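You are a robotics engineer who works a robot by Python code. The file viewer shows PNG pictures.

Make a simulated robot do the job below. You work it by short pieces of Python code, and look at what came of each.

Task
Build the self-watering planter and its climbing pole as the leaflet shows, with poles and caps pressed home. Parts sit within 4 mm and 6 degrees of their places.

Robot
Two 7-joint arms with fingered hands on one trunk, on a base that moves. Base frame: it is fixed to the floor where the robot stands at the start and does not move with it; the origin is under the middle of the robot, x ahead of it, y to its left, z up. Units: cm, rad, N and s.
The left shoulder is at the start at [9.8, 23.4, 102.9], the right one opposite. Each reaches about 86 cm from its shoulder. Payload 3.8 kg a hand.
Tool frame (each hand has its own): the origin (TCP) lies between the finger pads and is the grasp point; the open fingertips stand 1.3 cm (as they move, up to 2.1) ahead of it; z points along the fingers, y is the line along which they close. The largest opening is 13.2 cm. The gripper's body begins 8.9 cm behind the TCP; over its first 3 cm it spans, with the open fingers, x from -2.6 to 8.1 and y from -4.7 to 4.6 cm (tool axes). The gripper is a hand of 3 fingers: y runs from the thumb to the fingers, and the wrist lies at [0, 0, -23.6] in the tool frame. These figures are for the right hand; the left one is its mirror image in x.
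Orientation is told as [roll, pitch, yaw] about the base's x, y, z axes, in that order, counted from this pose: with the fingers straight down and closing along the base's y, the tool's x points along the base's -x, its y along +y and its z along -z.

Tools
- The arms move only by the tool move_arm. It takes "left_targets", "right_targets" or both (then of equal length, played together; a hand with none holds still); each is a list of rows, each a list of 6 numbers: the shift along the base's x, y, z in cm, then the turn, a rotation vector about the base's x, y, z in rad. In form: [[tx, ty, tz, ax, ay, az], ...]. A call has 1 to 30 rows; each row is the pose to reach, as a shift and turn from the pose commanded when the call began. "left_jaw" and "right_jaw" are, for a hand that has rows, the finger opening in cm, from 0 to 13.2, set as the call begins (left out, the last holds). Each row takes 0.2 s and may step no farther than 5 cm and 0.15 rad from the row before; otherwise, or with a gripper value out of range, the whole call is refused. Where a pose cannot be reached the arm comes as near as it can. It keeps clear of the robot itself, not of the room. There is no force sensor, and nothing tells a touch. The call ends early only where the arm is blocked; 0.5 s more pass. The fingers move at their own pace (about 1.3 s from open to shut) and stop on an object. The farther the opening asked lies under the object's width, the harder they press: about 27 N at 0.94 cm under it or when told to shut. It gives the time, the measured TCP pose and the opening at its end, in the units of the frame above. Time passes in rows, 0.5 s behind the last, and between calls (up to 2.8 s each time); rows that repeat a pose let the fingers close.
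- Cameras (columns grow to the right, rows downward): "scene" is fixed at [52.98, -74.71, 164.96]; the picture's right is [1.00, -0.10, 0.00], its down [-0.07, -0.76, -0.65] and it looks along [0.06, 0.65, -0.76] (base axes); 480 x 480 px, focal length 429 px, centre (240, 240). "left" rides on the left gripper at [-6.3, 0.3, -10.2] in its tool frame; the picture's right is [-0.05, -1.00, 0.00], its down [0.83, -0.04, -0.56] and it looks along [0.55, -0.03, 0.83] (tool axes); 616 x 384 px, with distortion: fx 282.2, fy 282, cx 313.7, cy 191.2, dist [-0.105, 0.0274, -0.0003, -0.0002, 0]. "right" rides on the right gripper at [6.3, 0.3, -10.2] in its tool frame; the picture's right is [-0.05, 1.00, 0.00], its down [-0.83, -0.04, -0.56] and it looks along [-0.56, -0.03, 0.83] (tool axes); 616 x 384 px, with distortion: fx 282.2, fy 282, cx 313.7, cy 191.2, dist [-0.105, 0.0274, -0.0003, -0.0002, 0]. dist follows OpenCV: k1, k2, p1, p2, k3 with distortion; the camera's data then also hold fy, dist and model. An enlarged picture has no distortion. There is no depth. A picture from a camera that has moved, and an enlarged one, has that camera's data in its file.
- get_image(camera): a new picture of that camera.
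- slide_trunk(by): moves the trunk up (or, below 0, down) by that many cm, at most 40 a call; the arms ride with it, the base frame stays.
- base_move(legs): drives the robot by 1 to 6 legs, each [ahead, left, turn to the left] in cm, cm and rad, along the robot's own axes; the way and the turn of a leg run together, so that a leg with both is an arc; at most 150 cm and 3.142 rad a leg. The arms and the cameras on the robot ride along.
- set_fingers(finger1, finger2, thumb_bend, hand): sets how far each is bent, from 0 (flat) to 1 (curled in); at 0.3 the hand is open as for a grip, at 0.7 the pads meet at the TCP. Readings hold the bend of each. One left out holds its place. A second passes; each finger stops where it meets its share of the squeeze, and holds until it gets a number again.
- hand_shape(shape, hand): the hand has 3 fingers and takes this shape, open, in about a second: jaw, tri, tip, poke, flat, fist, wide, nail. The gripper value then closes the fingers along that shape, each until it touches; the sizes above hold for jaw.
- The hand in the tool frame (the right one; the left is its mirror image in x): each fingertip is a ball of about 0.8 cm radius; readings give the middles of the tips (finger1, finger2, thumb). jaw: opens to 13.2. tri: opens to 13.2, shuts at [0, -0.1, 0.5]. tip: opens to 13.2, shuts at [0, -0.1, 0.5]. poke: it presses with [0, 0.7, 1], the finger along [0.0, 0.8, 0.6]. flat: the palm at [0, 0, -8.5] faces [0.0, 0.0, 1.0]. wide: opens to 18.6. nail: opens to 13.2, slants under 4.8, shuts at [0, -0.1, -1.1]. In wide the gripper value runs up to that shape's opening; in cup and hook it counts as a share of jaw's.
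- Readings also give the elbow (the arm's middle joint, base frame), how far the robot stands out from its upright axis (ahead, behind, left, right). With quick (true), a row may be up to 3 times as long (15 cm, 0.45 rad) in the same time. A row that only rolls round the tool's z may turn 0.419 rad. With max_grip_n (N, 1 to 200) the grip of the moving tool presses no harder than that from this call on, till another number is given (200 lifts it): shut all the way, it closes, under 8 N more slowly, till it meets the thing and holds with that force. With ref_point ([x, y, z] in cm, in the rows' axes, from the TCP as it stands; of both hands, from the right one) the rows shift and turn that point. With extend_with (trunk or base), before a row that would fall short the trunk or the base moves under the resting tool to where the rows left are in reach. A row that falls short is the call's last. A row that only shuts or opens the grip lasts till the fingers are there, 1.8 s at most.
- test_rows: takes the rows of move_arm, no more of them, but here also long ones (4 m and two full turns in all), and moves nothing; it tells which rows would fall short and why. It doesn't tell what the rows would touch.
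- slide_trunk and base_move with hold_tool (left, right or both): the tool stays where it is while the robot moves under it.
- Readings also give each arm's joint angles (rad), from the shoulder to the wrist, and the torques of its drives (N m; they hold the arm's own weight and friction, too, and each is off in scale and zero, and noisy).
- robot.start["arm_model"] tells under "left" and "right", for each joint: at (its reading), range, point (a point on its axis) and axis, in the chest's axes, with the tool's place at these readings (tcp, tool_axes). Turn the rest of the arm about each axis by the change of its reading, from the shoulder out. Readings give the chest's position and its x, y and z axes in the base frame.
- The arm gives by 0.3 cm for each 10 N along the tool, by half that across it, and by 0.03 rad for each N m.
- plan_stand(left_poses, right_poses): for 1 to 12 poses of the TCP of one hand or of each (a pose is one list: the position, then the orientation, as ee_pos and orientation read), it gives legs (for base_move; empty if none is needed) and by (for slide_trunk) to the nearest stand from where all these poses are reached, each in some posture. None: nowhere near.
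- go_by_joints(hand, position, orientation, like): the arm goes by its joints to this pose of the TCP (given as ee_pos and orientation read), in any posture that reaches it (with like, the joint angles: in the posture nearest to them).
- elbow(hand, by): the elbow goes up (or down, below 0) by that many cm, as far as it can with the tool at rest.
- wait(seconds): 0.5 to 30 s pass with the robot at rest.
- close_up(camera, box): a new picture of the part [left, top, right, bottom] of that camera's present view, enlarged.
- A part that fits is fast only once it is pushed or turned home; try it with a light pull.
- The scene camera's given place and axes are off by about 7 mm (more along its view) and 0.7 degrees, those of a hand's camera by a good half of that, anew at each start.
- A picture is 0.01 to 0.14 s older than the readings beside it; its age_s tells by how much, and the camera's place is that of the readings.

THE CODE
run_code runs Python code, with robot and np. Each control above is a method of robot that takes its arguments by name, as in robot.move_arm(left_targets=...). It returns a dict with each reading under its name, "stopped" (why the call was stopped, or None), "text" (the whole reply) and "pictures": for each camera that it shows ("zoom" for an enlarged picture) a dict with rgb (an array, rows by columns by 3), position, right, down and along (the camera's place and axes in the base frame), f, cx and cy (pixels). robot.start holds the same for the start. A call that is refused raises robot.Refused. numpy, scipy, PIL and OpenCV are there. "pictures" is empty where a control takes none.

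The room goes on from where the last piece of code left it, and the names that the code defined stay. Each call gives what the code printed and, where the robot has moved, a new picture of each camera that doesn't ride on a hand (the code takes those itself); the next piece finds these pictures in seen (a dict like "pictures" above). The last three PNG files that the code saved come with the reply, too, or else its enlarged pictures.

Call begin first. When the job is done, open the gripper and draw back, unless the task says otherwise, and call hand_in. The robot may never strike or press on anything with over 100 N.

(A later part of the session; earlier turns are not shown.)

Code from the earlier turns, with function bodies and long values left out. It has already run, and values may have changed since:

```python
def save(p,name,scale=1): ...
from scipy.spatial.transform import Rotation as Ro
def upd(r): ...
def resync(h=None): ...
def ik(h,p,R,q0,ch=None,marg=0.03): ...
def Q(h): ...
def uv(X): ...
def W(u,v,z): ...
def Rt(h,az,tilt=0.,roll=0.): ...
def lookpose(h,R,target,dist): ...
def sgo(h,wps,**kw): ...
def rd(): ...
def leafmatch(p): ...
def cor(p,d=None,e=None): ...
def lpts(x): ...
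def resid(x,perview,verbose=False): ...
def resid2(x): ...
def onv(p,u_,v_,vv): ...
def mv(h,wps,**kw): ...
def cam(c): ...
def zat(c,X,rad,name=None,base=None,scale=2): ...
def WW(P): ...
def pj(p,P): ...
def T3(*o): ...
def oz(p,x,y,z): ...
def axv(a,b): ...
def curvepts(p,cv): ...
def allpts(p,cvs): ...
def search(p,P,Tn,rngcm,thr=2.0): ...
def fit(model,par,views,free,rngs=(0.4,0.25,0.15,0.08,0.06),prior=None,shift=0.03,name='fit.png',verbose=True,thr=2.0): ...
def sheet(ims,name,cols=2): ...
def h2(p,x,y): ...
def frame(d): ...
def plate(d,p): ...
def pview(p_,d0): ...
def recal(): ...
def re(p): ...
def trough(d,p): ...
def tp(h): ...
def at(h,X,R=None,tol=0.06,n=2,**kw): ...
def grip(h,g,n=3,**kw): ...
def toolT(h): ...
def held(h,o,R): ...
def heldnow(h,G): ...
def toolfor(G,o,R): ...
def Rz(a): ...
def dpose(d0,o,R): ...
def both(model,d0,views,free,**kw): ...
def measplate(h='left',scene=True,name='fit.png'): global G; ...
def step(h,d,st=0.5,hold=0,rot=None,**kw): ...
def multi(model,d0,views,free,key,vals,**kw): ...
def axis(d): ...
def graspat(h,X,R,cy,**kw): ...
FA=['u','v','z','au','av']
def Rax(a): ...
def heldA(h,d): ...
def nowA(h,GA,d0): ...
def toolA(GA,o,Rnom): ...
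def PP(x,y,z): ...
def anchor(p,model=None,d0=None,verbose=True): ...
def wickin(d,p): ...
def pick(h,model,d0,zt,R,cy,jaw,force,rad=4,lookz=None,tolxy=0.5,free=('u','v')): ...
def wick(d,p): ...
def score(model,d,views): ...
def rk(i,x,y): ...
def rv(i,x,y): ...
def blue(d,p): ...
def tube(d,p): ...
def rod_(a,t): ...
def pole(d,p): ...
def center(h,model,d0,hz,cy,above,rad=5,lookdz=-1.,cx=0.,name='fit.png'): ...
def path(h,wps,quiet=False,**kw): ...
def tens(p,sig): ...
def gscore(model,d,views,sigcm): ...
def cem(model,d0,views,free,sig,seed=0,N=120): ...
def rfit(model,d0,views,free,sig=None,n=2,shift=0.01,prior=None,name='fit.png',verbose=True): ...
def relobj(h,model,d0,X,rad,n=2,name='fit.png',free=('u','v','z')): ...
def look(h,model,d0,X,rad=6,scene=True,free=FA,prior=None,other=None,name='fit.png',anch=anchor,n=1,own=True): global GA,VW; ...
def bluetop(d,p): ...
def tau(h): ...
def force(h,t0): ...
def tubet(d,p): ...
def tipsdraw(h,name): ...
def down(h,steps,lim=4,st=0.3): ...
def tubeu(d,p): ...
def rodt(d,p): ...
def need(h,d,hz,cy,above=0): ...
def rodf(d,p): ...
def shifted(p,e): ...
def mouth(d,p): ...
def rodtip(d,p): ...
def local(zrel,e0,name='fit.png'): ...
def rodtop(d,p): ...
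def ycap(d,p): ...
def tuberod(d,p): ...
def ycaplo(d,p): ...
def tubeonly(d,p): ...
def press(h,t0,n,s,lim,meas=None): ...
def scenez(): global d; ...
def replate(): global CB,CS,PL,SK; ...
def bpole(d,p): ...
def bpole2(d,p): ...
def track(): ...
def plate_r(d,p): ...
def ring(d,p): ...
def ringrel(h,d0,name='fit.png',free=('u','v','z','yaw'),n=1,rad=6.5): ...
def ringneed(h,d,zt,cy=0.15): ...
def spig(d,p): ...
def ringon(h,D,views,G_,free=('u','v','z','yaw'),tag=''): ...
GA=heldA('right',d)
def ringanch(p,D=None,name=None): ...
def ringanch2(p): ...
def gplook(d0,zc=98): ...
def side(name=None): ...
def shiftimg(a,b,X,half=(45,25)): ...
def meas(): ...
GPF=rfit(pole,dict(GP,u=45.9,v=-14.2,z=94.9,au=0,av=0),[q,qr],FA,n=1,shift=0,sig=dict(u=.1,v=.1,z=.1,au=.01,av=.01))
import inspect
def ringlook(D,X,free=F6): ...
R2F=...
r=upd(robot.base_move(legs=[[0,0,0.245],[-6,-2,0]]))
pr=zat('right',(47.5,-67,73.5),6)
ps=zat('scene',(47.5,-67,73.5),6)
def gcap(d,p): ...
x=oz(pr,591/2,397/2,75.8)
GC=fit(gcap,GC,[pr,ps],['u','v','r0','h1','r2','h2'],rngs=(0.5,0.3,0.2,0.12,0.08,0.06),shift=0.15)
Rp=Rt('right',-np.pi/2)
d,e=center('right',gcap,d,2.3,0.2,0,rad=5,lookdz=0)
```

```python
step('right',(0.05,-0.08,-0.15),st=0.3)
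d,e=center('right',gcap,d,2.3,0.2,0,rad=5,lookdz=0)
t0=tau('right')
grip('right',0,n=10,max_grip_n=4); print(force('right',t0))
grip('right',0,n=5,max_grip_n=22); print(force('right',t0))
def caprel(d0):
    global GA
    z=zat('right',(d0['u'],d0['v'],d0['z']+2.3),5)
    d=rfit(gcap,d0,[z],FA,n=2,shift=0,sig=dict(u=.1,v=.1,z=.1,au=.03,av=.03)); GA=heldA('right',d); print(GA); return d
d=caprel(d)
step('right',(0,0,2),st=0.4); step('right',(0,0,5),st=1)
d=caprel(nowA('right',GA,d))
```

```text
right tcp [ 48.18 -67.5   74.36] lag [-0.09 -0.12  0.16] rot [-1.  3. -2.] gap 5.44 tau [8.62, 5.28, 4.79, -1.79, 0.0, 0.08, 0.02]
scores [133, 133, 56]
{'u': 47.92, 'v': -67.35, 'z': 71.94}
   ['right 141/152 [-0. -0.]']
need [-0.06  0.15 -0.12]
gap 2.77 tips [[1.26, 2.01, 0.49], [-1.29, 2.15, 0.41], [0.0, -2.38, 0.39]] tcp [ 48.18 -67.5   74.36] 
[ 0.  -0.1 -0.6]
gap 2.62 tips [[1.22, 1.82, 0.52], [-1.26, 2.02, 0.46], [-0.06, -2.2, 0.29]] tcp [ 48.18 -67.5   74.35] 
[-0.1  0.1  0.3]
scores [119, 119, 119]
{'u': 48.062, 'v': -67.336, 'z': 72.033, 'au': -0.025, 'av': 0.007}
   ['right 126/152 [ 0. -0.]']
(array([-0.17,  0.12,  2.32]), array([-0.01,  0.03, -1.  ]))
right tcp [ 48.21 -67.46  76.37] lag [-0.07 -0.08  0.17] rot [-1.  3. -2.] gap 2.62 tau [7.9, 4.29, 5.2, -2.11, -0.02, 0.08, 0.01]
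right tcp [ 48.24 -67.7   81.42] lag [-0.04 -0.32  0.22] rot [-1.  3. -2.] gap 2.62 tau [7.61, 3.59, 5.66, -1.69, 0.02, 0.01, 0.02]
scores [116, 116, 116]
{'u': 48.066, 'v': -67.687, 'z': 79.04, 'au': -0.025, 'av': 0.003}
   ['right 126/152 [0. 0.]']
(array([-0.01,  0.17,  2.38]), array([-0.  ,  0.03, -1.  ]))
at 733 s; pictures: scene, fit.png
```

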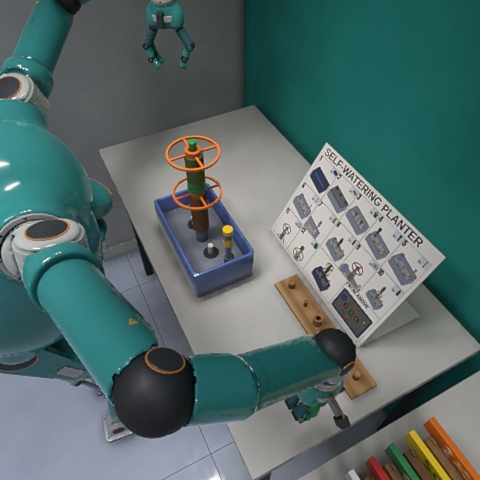

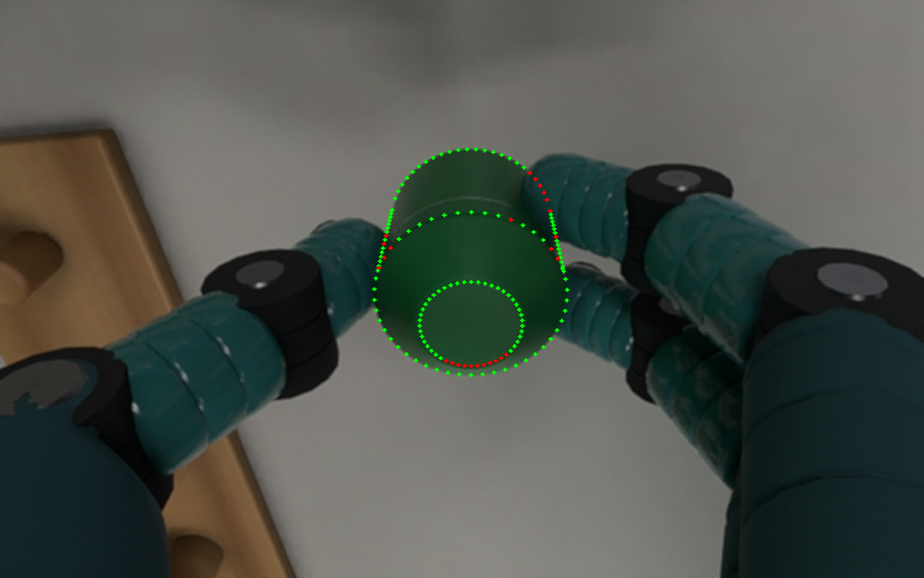

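```python
resync('right')
mv('right',[(W(47,-62,98),Rp),(W(46,-48,108),Rp)])
r=upd(robot.slide_trunk(by=5)); resync(); print(r['trunk travel left (down, up)'] if 'trunk travel left (down, up)' in r else '', tp('left'),tp('right'), r['chest position'] if 'chest position' in r else '')
for az,tl,dist,zt in [(0.75,-0.5,32,110),(0.75,-0.35,30,108),(0.75,-0.5,28,108),(0.9,-0.45,28,108),(0.75,-0.4,28,106),(0.9,-0.6,30,108)]:
    R_=Rt('left',az,tl); P=lookpose('left',R_,W(45.9,-14.2,zt),dist); print(az,tl,dist,uv(P),ik('left',P,R_,Q('left')))
print(ik('right',W(45.9,-14.2,114.5),Rp,Q('right')),ik('right',W(45.9,-14.2,108.5),Rp,Q('right')))
```

```text
right pos [ 59.36 -28.95 107.78] ori [-0.007, -0.004, 1.919] err [-0.31  0.37 -0.22] [0.006, -0.005, -0.002] gap 2.64 q [ 2.33  1.74 -1.55  2.03 -1.11  1.73  0.8 ] t 736.4
[-46.8, 1.3] [ 51.5   14.72 117.05] [ 45.92 -47.84 112.68] [10.69, -11.51, 117.41]
0.75 -0.5 32 [ 58.64  -1.53 118.97] (array([ 2.05,  0.76, -1.46,  0.73, -0.78,  1.98, -0.22]), np.float64(0.00020069063621589987))
0.75 -0.35 30 [ 56.38  -3.73 118.37] (array([ 2.02,  0.84, -1.3 ,  1.07, -0.94,  1.87,  0.  ]), np.float64(0.003223254012043178))
0.75 -0.5 28 [ 56.14  -4.04 115.11] (array([ 1.91,  0.83, -1.27,  1.05, -0.87,  1.85, -0.03]), np.float64(0.00024065172561423312))
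0.9 -0.45 28 [ 54.27  -2.91 115.83] (array([ 1.77,  0.91, -0.97,  1.27, -1.04,  1.87,  0.28]), np.float64(0.0002368472911988016))
0.75 -0.4 28 [ 55.56  -4.57 114.52] (array([ 1.86,  0.84, -1.14,  1.17, -1.02,  1.85,  0.08]), np.float64(0.0005544088354005447))
0.9 -0.6 30 [ 56.    -0.63 114.39] (array([ 1.7 ,  0.9 , -0.94,  1.11, -0.98,  1.91,  0.15]), np.float64(0.00015506244345551124))
(array([ 1.98,  0.66, -1.07,  1.64, -1.24,  1.82,  1.48]), np.float64(2.193977080209311e-05)) (array([ 1.87,  0.65, -1.1 ,  1.73, -1.34,  1.75,  1.52]), np.float64(2.165688108431604e-05))
at 738 s; pictures: scene
```

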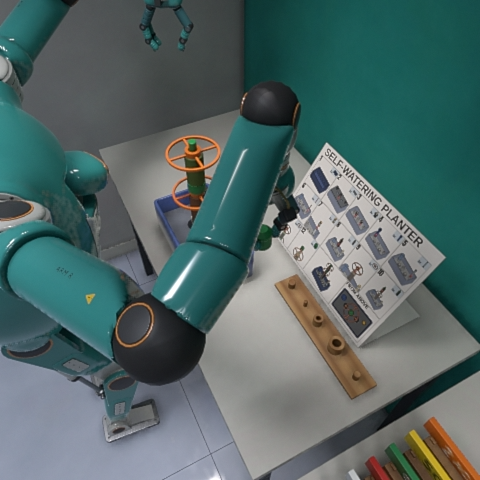

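```python
RL=Rt('left',0.85,-0.58); P=lookpose('left',RL,W(45.9,-14.2,108),31)
at('left',uv(P),RL,n=0,jaw=11)
pl=zat('left',(45.9,-14.2,108),8)
R2A=dict(R2F,u=45.85,v=-14.22,z=105.46)
ql=ringanch(pl,R2A,name='p0.png'); LPOS=ql['position'].copy()
sp=fit(spig,GPF,[ql],['u','v','z'],rngs=(0.2,0.12,0.08,0.06),shift=0,thr=1.0,prior=dict(u=.06,v=.06,z=.06),name='p1.png')
at('right',(46,-38,115),Rp,n=0)
X,Rr=toolA(GA,np.array([45.88,-14.22,112.0]),Rp); print(X, uv(Ro.from_matrix(Rr@Rp.T).as_rotvec()))
at('right',X,Rr,n=0)
pr=zat('right',(45.9,-14.2,108),8); qr=ringanch(pr,R2A,name='p2.png')
```

```text
left at [ 57.02  -0.47 115.29] rot err [-0.  1.  0.] gap 10.98 elbow [ 40.13  21.25 126.61] q [ 1.84  0.9  -1.17  1.02 -0.87  1.9   0.02]
ring anchor left [-0.08 -0.07 -0.05] inl 222 / 300
{'u': 45.924, 'v': -14.191, 'z': 94.881}
   ['left 72/160 [0. 0.]']
right at [ 46.29 -37.86 115.22] rot err [-1. -1.  2.] gap 2.63 elbow [ 30.14 -61.31 129.67] q [ 1.83  1.33 -1.06  1.9  -1.15  1.85  1.06]
[ 46.12 -14.24 114.37] [ 0.    0.03 -0.  ]
right at [ 45.78 -14.24 113.88] rot err [-0. -1. -3.] gap 2.61 elbow [ 40.64 -42.89 131.44] q [ 2.05  0.69 -1.18  1.64 -1.16  1.75  1.46]
ring anchor right [-0.27 -0.16 -0.03] inl 187 / 262
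at 745 s; pictures: scene, p0.png, p1.png, p2.png
```

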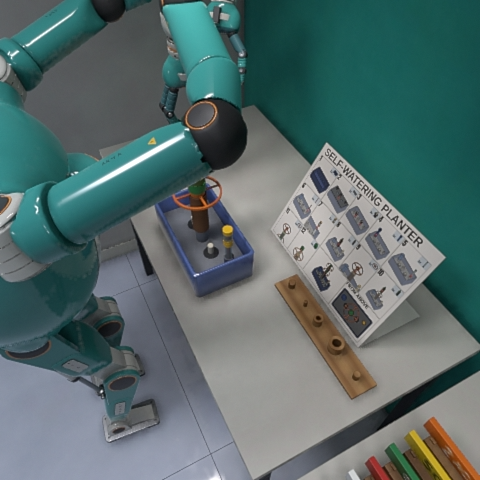

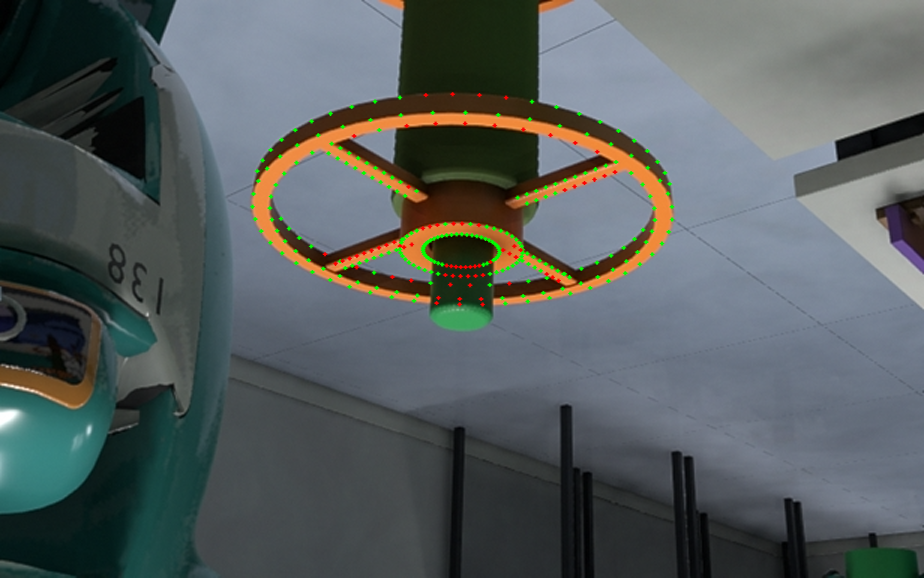

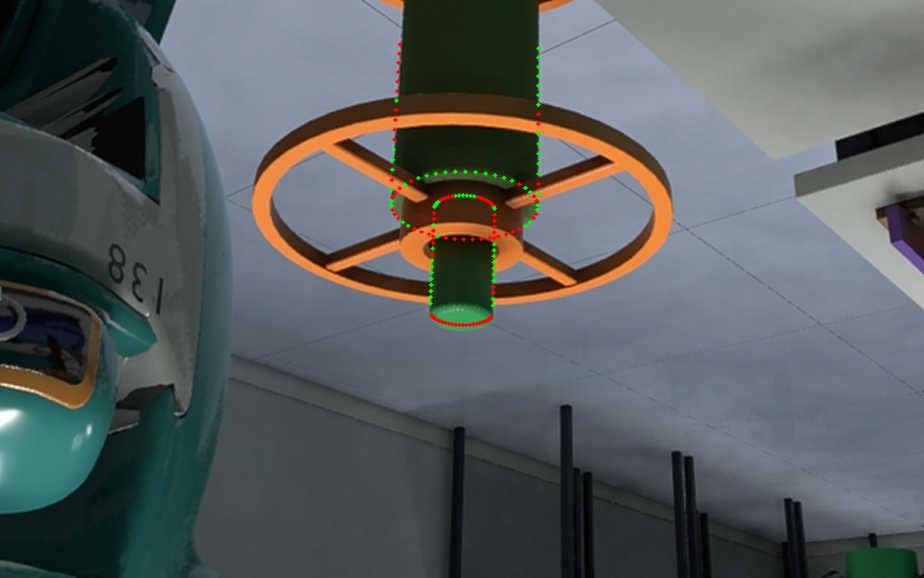

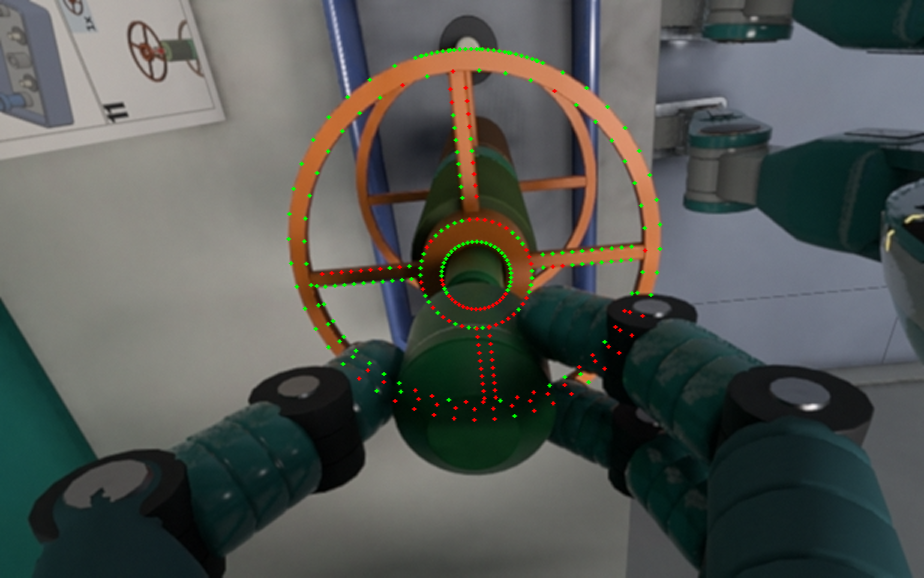

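```python
def ringanch3(p):
    if p['cam']=='left':
        q=dict(p); q['position']=LPOS.copy()
        P,Tn=allpts(q,ring(R2A,q)); e2,n,g,sc=search(q,P,Tn,0.06,1.0); k=(g&(abs(((pj(q,P)-e2)*n).sum(1))/sc<0.025)).sum(); print('left fixed inl',k,'/',g.sum()); return q
    return ringanch(p,R2A)
TG=np.array([45.91,-14.20,108.95])
def caplook(zc=108.5):
    d=look('right',gcap,GC,(45.9,-14.2,zc),rad=7.5,scene=False,other='left',anch=ringanch3,n=2)
    print('need',TG-[d['u'],d['v'],d['z']]); return d
d=caplook(109)
```

```text
ring anchor right [-0.27 -0.16 -0.03] inl 189 / 255
left fixed inl 137 / 296
scores [136, 136, 136]
{'u': 45.811, 'v': -14.097, 'z': 111.635, 'au': 0.008, 'av': 0.008}
   ['right 78/152 [-0.01 -0.01]', 'left 64/152 [-0.01  0.  ]']
need [ 0.1  -0.1  -2.69]
at 745 s; pictures: fit.png
```

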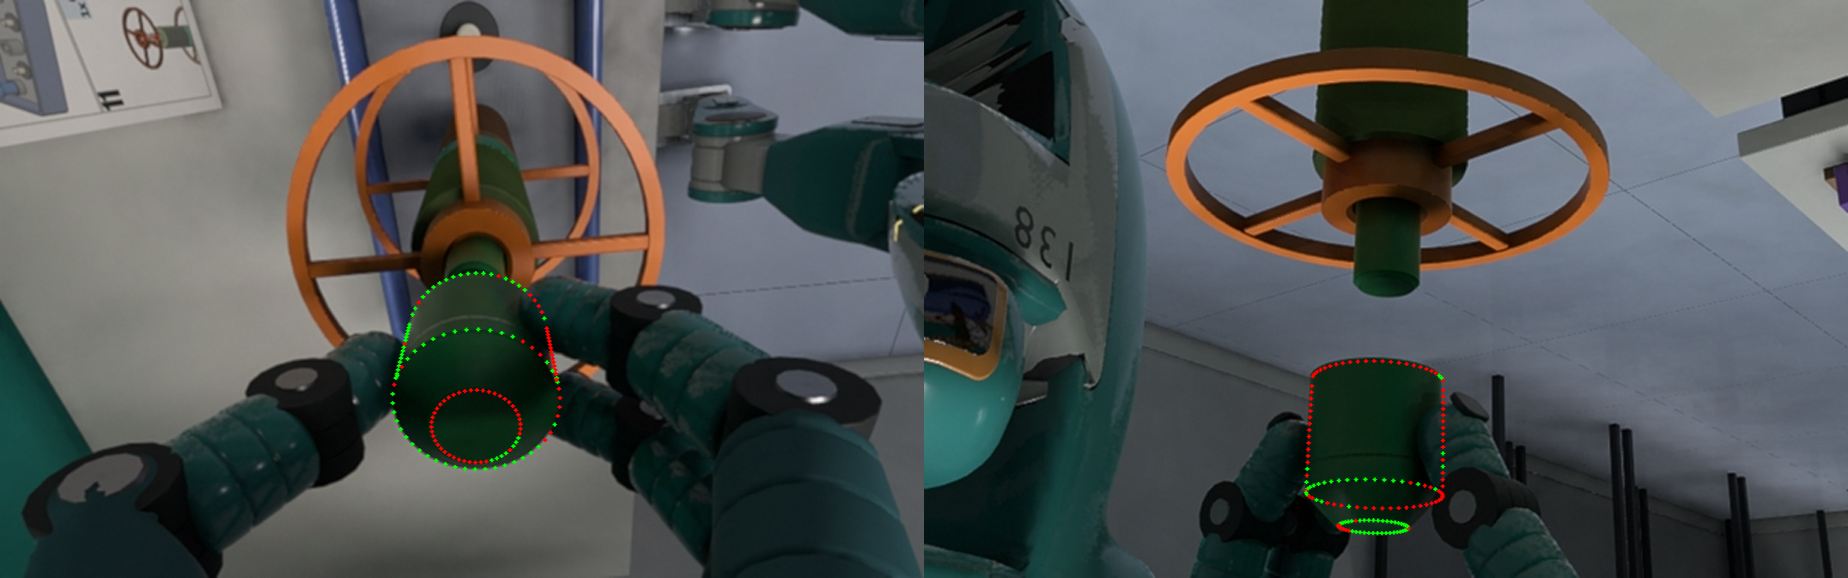

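```python
def ringanch3(p):
    global LPOS
    if p['cam']=='left':
        q=dict(p); q['position']=LPOS.copy()
        d=fit(ring,R2A,[q],['u','v','z'],rngs=(0.15,0.1,0.08,0.06),shift=0,thr=1.5,name='p0.png',verbose=False)
        e=np.array([d[k]-R2A[k] for k in 'uvz']); q['position']=q['position']-W(*e); LPOS=q['position'].copy()
        P,Tn=allpts(q,ring(R2A,q)); e2,n,g,sc=search(q,P,Tn,0.06,1.0); k=(g&(abs(((pj(q,P)-e2)*n).sum(1))/sc<0.025)).sum(); print('left',e,'inl',k,'/',g.sum()); return q
    return ringanch(p,R2A)
d=caplook(109)
d2=fit(gcap,d,VW,FA+['h1','h2','r2'],rngs=(0.12,0.08,0.06),shift=0)
sp=fit(spig,dict(GPF,h2=14.1),VW,['u','v','z'],rngs=(0.15,0.1,0.08,0.06),shift=0,thr=1.0,prior=dict(u=.06,v=.06,z=.06),name='p1.png'); o,a=axis(sp); print(o+a*14.1)
```

```text
ring anchor right [-0.27 -0.16 -0.03] inl 194 / 254
left [-0.01  0.05  0.04] inl 238 / 296
scores [161, 161, 161]
{'u': 45.816, 'v': -14.079, 'z': 111.607, 'au': 0.013, 'av': 0.005}
   ['right 84/152 [-0.01 -0.01]', 'left 83/152 [-0.01  0.  ]']
need [ 0.09 -0.12 -2.66]
{'u': 45.84, 'v': -14.05, 'z': 111.526, 'au': 0.006, 'av': -0.005, 'h1': 3.007, 'h2': 3.826, 'r2': 0.899}
   ['right 120/152 [-0. -0.]', 'left 102/152 [-0.  0.]']
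{'u': 45.911, 'v': -14.206, 'z': 94.902}
   ['right 85/160 [-0. -0.]', 'left 81/160 [-0.  0.]']
[ 45.91 -14.25 109.  ]
at 745 s; pictures: p0.png, fit.png, p1.png
```

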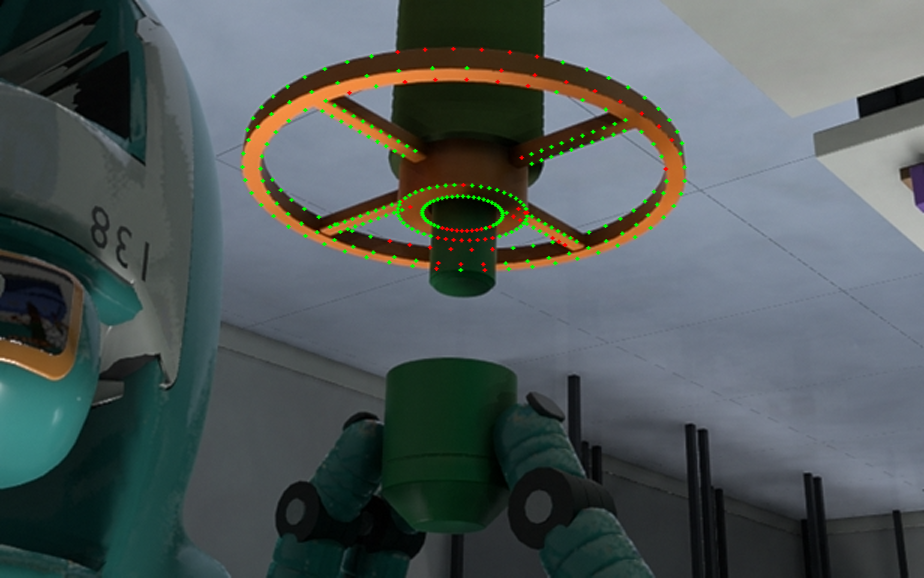

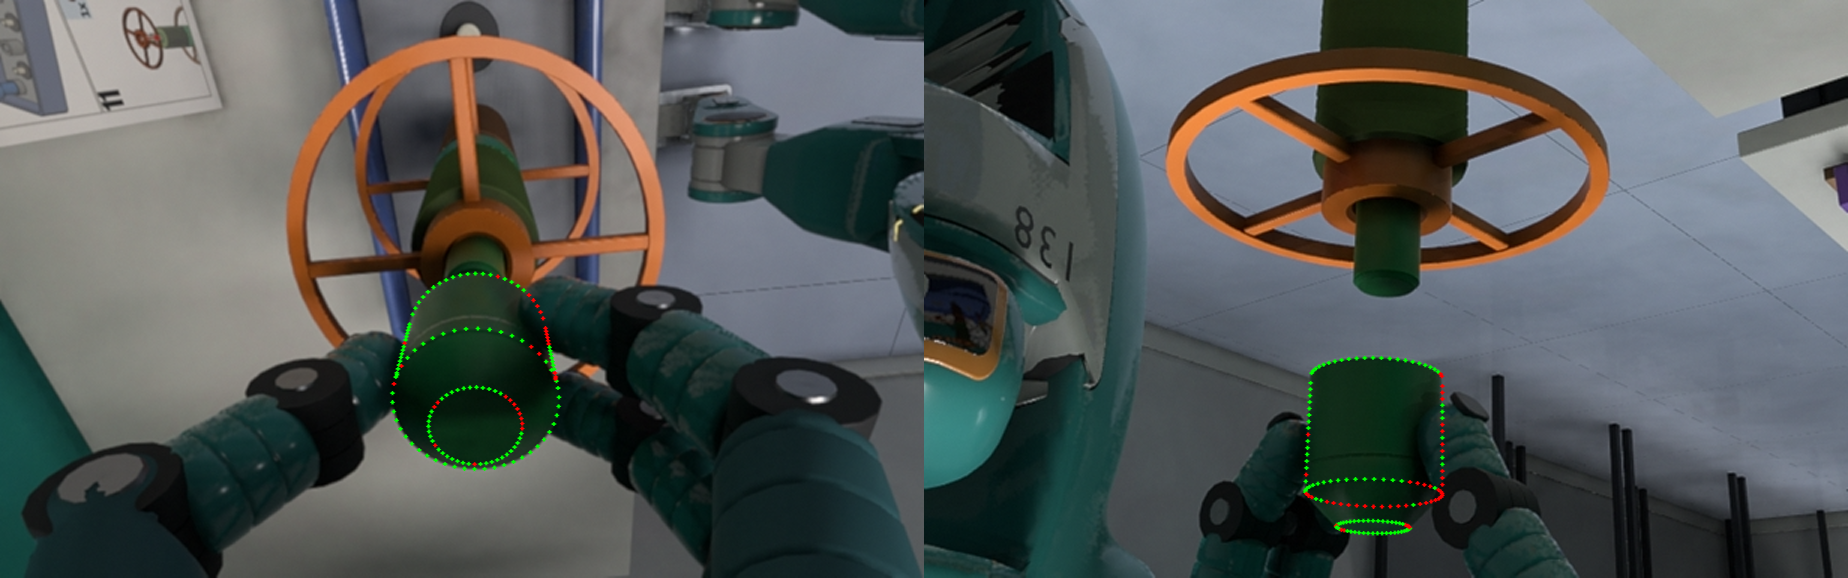

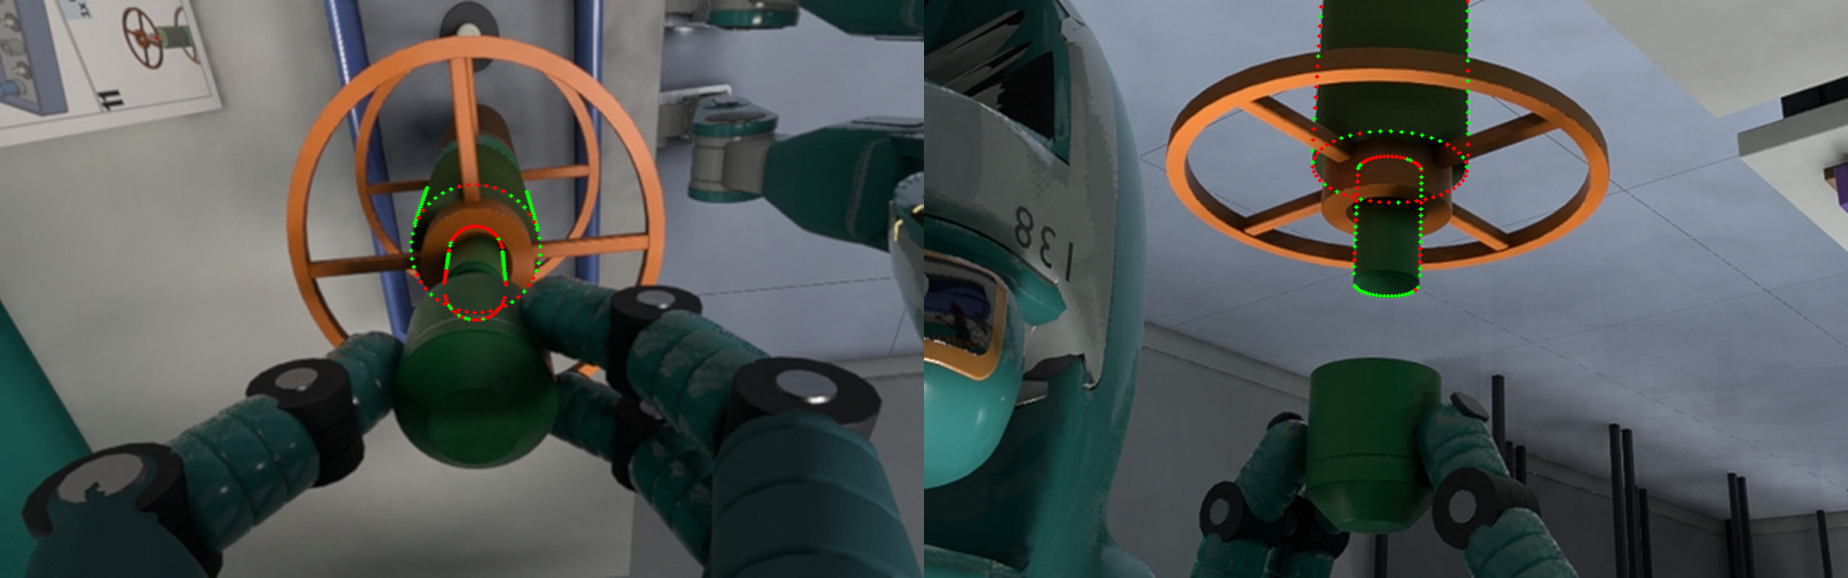

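```python
GC.update(h1=3.0,h2=3.82,r2=0.9,r0=1.69)
TG=np.array([45.91,-14.24,109.0])
GA=heldA('right',dict(d2,u=d2['u']-0.27,v=d2['v']-0.16,z=d2['z']-0.03))
step('right',(TG[0]-d2['u'],TG[1]-d2['v'],-1.85),st=0.5)
d=caplook()
for i in range(3):
    e=TG[:2]-[d['u'],d['v']]
    if np.hypot(*e)<0.07: break
    step('right',(e[0],e[1],0),st=0.3); d=caplook()
```

```text
right tcp [ 45.95 -14.57 112.3 ] lag [-0.24 -0.14 -0.22] rot [-0. -1. -3.] gap 2.61 tau [14.45, 3.9, 6.75, -2.3, 0.08, 0.07, 0.02]
ring anchor right [-0.2  -0.11 -0.17] inl 157 / 255
left [ 0.    0.01 -0.01] inl 238 / 296
scores [214, 214, 214]
{'u': 46.079, 'v': -14.295, 'z': 109.973, 'au': 0.008, 'av': -0.003}
   ['right 114/152 [-0.01 -0.  ]', 'left 117/152 [-0.01 -0.  ]']
need [-0.17  0.06 -0.97]
right tcp [ 45.79 -14.52 112.25] lag [-0.23 -0.15 -0.27] rot [-0. -1. -3.] gap 2.61 tau [14.41, 3.66, 6.53, -2.21, -0.02, 0.09, 0.03]
ring anchor right [-0.33 -0.11 -0.05] inl 142 / 248
left [-0.  0.  0.] inl 237 / 296
scores [201, 201, 201]
{'u': 45.901, 'v': -14.27, 'z': 109.907, 'au': 0.01, 'av': -0.004}
   ['right 122/152 [-0.01 -0.01]', 'left 108/152 [-0.01  0.  ]']
need [ 0.01  0.03 -0.91]
at 748 s; pictures: scene, p0.png, fit.png
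```

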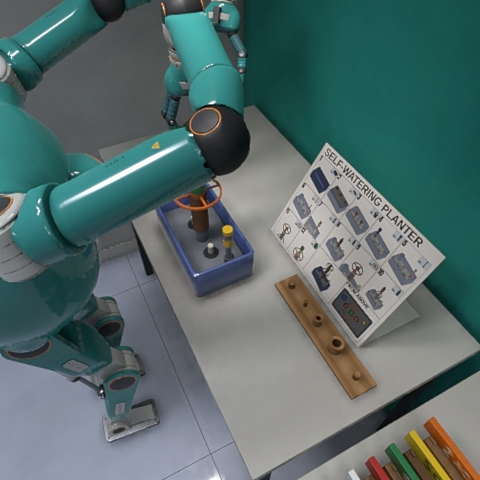

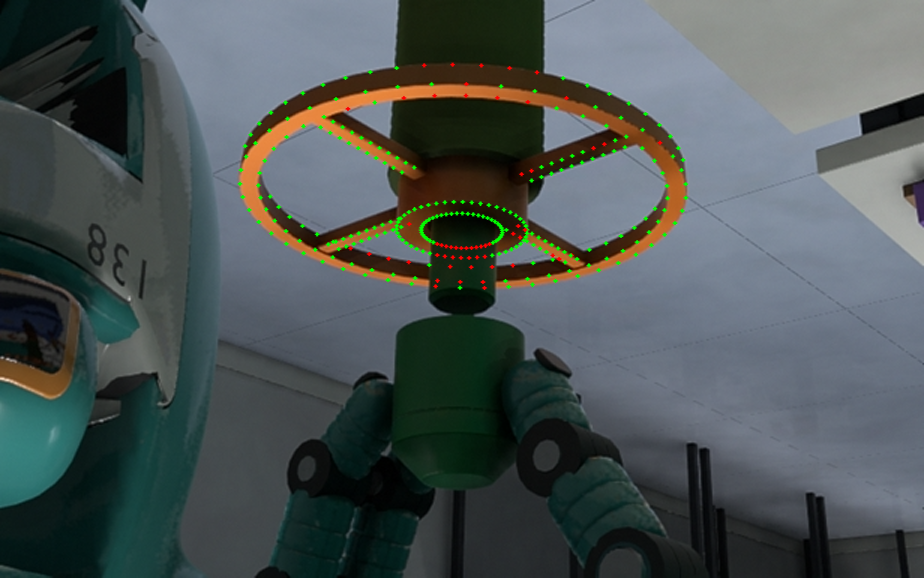

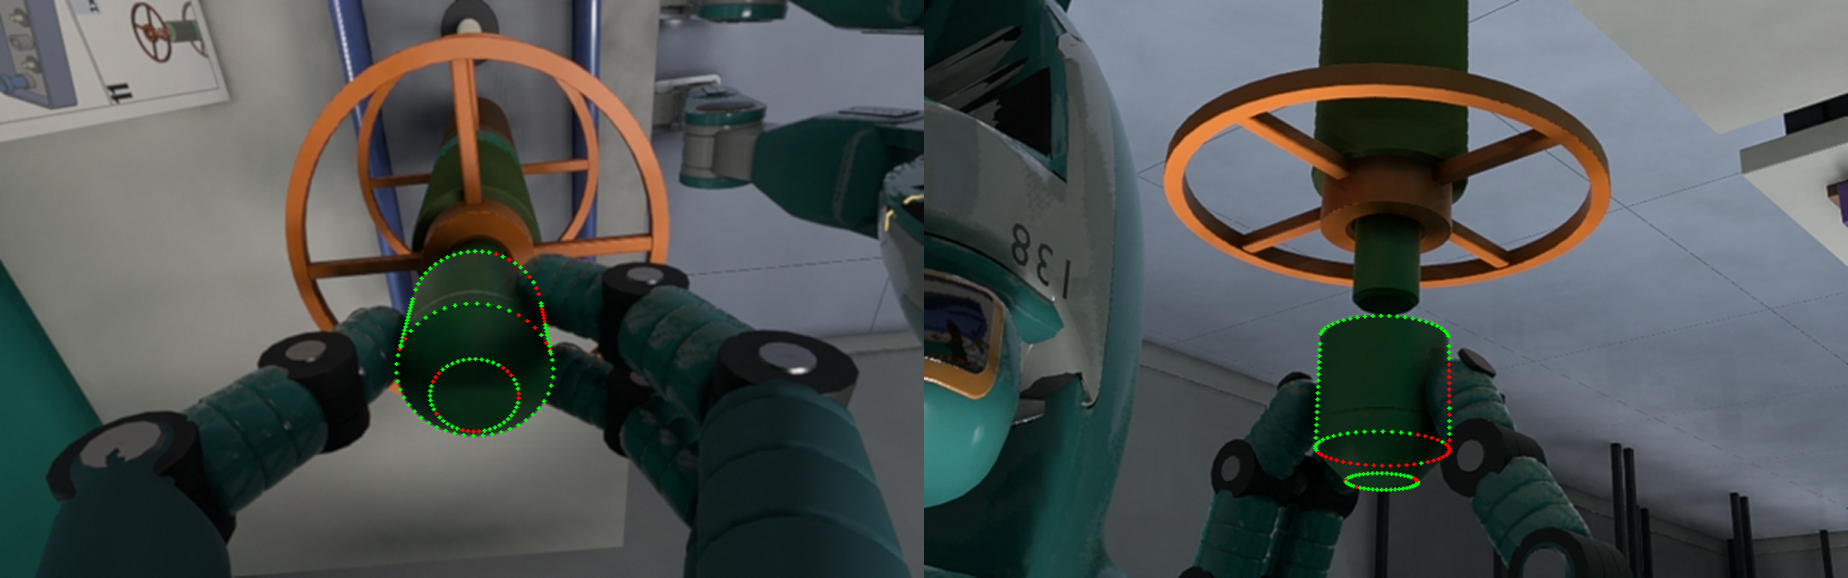

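```python
tot,t0=down('right',[0.3,0.3],lim=3)
d=caplook()
e=TG[:2]-[d['u'],d['v']]
if np.hypot(*e)>0.08:
    step('right',(e[0],e[1],0),st=0.3); d=caplook(); e=TG[:2]-[d['u'],d['v']]
if np.hypot(*e)<0.1:
    tot,t0=down('right',[0.25,0.25,0.25,0.3,0.3,0.3,0.3,0.2,0.2,0.2,0.2],lim=3.5)
    d=caplook(107.5)
```

```text
down 0.30 tcp [ 45.78 -14.56 111.95] F [-0.1  0.1  0.2] gap 2.61
down 0.60 tcp [ 45.86 -14.49 111.61] F [0.1 0.  0.1] gap 2.61
ring anchor right [-0.26 -0.11 -0.11] inl 145 / 254
left [ 0.  0. -0.] inl 242 / 302
scores [194, 194, 194]
{'u': 45.903, 'v': -14.339, 'z': 109.3, 'au': 0.01, 'av': -0.002}
   ['right 116/152 [-0.01 -0.01]', 'left 104/152 [-0.01  0.  ]']
need [ 0.01  0.1  -0.3 ]
right tcp [ 45.69 -14.6  111.59] lag [-0.33 -0.33 -0.33] rot [-0. -1. -3.] gap 2.61 tau [14.42, 4.28, 6.66, -2.16, 0.04, 0.05, 0.02]
ring anchor right [-0.22 -0.09 -0.06] inl 135 / 250
left [-0. -0.  0.] inl 245 / 302
scores [205, 205, 146]
{'u': 45.817, 'v': -14.283, 'z': 109.3, 'au': 0.008, 'av': -0.001}
   ['right 119/152 [-0.01 -0.01]', 'left 106/152 [-0.01  0.  ]']
need [ 0.09  0.04 -0.3 ]
at 753 s; pictures: scene, p0.png, fit.png
```

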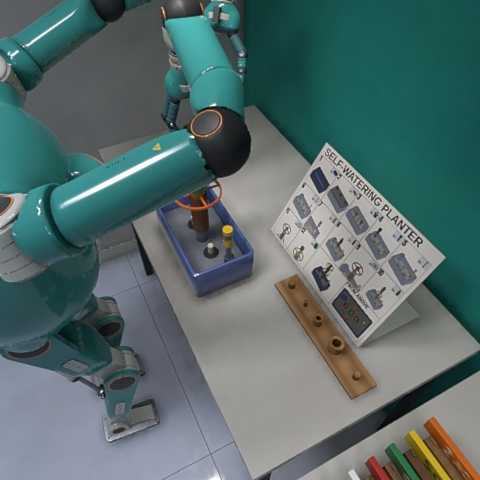

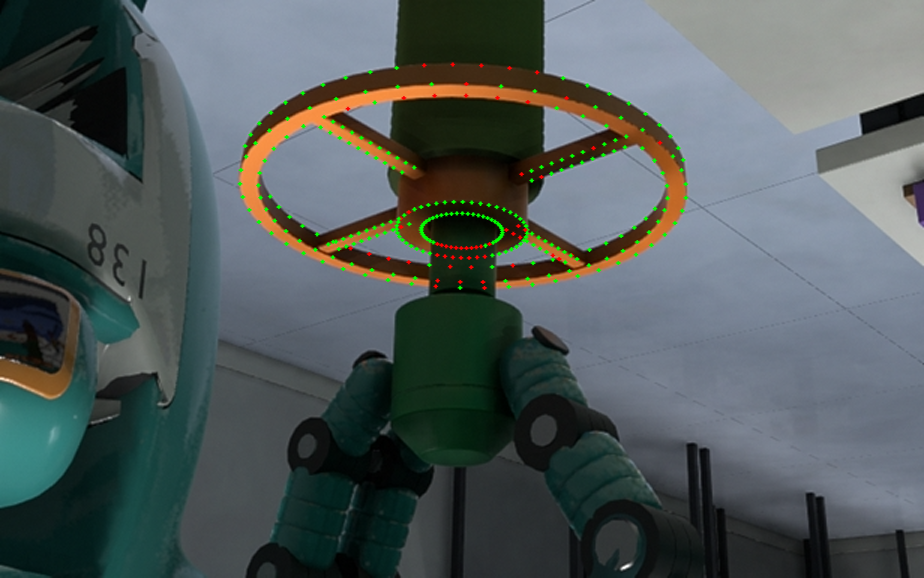

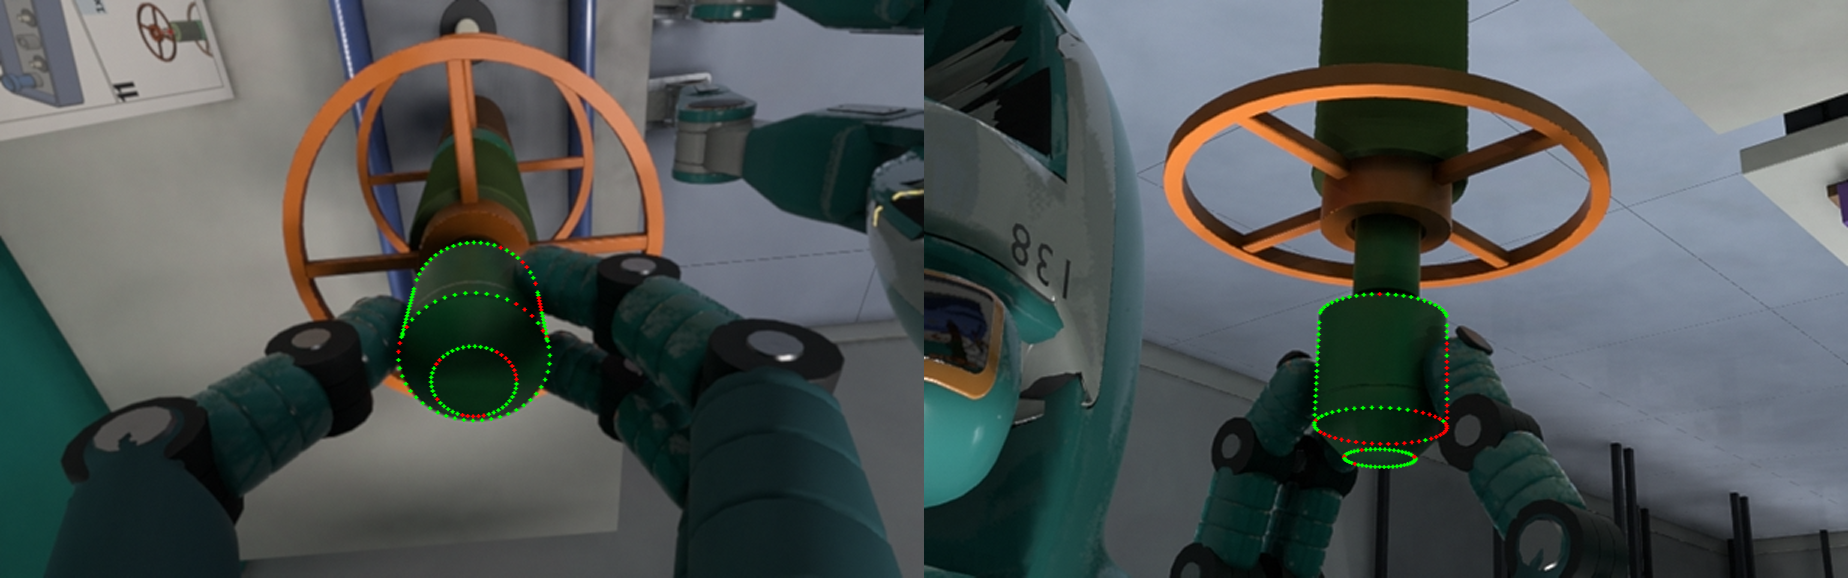

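```python
step('right',(0.08,0.03,0),st=0.3); d=caplook(); e=TG[:2]-[d['u'],d['v']]
if np.hypot(*e)<0.13:
    tot,t0=down('right',[0.25,0.25,0.25,0.3,0.3,0.3,0.3,0.2,0.2,0.2,0.2],lim=3.5)
    d=caplook(107.5)
```

```text
right tcp [ 45.78 -14.24 111.81] lag [-0.32  0.   -0.11] rot [-0. -1. -3.] gap 2.6 tau [14.37, 4.53, 6.49, -2.01, 0.07, 0.1, 0.04]
ring anchor right [-0.32 -0.09 -0.19] inl 163 / 258
left [0. 0. 0.] inl 240 / 296
scores [197, 197, 116]
{'u': 45.903, 'v': -14.073, 'z': 109.382, 'au': 0.003, 'av': -0.024}
   ['right 124/152 [-0.01 -0.01]', 'left 98/152 [-0.01  0.  ]']
need [ 0.01 -0.17 -0.38]
at 754 s; pictures: scene, p0.png, fit.png
```

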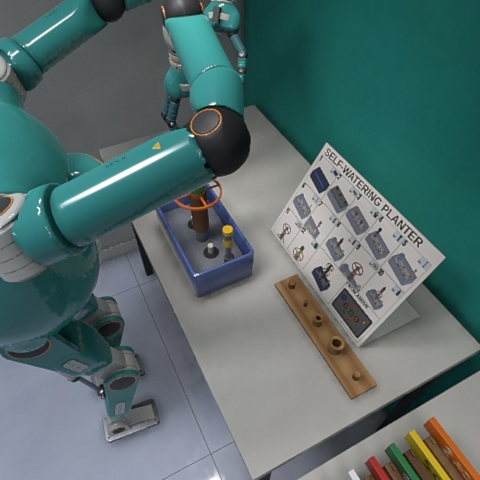

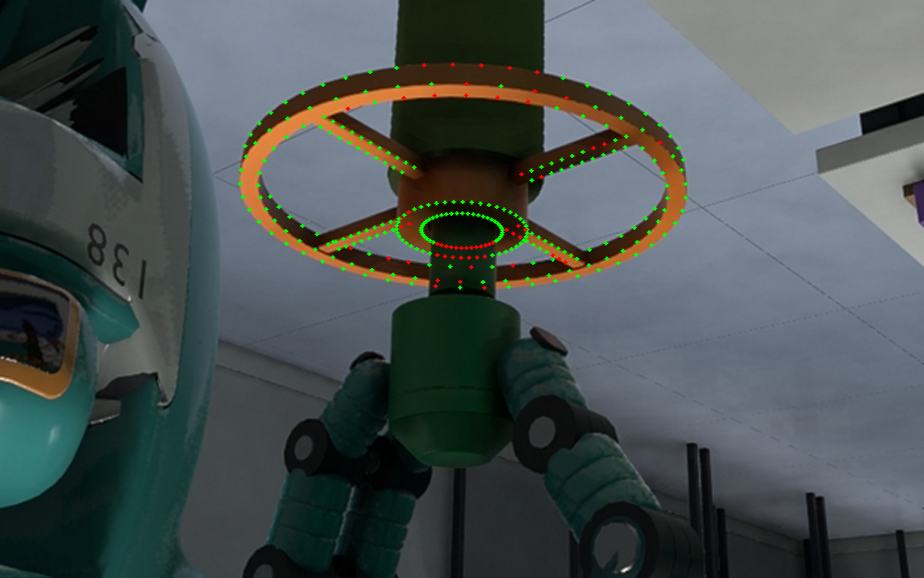

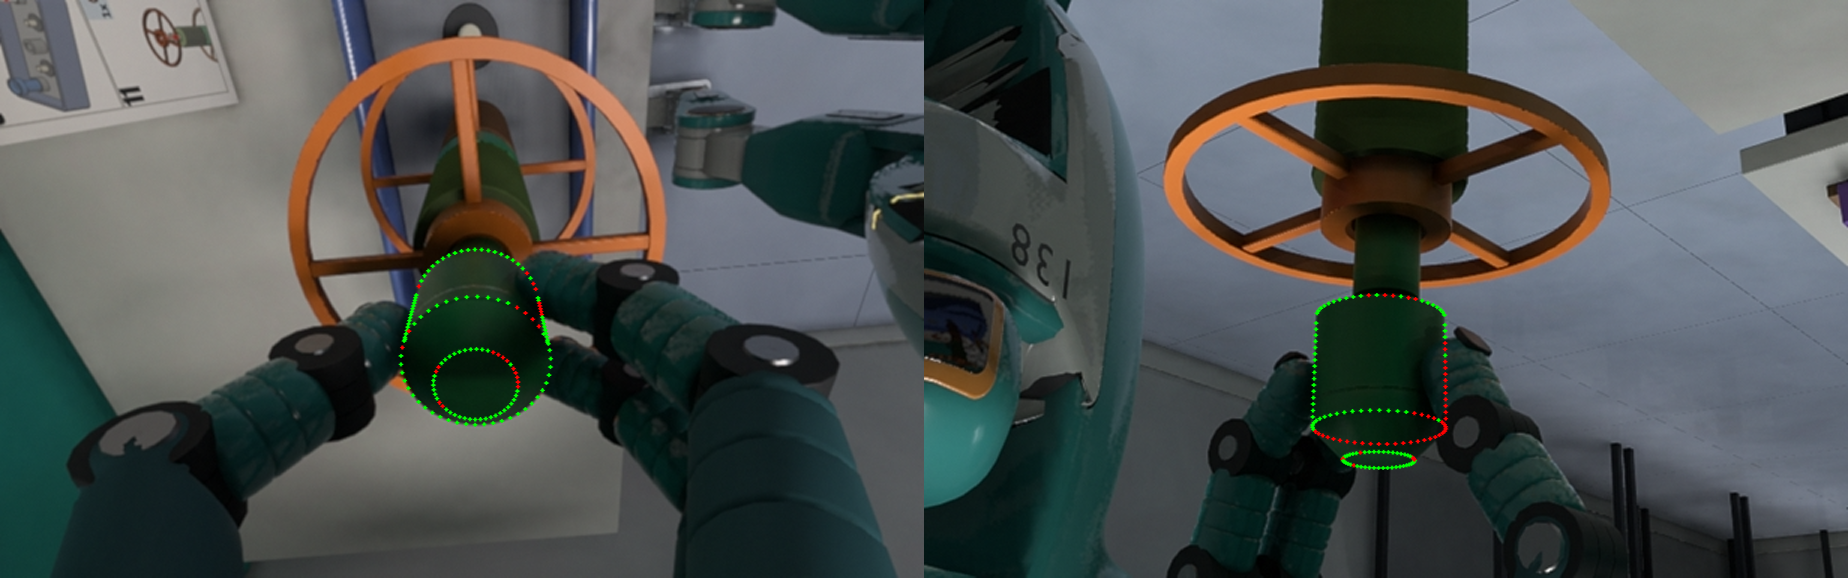

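```python
step('right',(0.0,-0.09,0),st=0.3,rot=(-0.018,0,0)); d=caplook(); e=TG[:2]-[d['u'],d['v']]
if np.hypot(*e)>0.11:
    step('right',(0.7*e[0],0.7*e[1],0),st=0.3); d=caplook(); e=TG[:2]-[d['u'],d['v']]
if np.hypot(*e)<0.13:
    tot,t0=down('right',[0.25,0.25,0.25,0.3,0.3,0.3,0.3,0.2,0.2,0.2,0.2],lim=3.5)
    d=caplook(107.5)
```

```text
right tcp [ 45.92 -14.48 111.75] lag [-0.19 -0.15 -0.17] rot [ 1.  1. -3.] gap 2.6 tau [14.35, 4.14, 6.26, -2.64, 0.06, 0.12, -0.01]
ring anchor right [-0.26 -0.04 -0.1 ] inl 156 / 241
left [-0.  0. -0.] inl 241 / 298
scores [209, 209, 209]
{'u': 45.98, 'v': -14.239, 'z': 109.37, 'au': 0.001, 'av': -0.002}
   ['right 119/152 [-0.01 -0.  ]', 'left 101/152 [-0.01  0.  ]']
need [-0.07 -0.   -0.37]
down 0.25 tcp [ 45.83 -14.41 111.5 ] F [ 0.2  0.  -0.4] gap 2.6
down 0.50 tcp [ 45.95 -14.43 111.26] F [ 0.1  0.  -0.3] gap 2.6
down 0.75 tcp [ 45.84 -14.29 110.83] F [0.3 0.  0.3] gap 2.6
down 1.05 tcp [ 45.74 -14.47 110.58] F [-0.2 -0.2  0.2] gap 2.6
down 1.35 tcp [ 45.83 -14.43 110.46] F [ 0.2 -0.  -0. ] gap 2.6
down 1.65 tcp [ 45.97 -14.44 110.11] F [-1.2  0.7  0.2] gap 2.59
down 1.95 tcp [ 45.98 -14.43 109.86] F [-1.   0.3 -0. ] gap 2.59
down 2.15 tcp [ 45.94 -14.47 109.69] F [-1.   0.8  0.8] gap 2.61
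down 2.35 tcp [ 45.96 -14.58 109.51] F [-0.8  1.2  0.5] gap 2.61
down 2.55 tcp [ 45.95 -14.56 109.14] F [-0.4 -0.2 -0.3] gap 2.61
down 2.75 tcp [ 46.   -14.43 109.02] F [-0.7 -0.2  2.6] gap 2.53
ring anchor right [-0.11 -0.17 -0.2 ] inl 161 / 252
left [ 0.07 -0.01  0.04] inl 183 / 258
scores [195, 193, 193]
{'u': 45.967, 'v': -14.229, 'z': 106.794, 'au': -0.003, 'av': -0.004}
   ['right 103/152 [-0. -0.]', 'left 95/152 [-0.  0.]']
need [-0.06 -0.01  2.21]
at 769 s; pictures: scene, p0.png, fit.png
```

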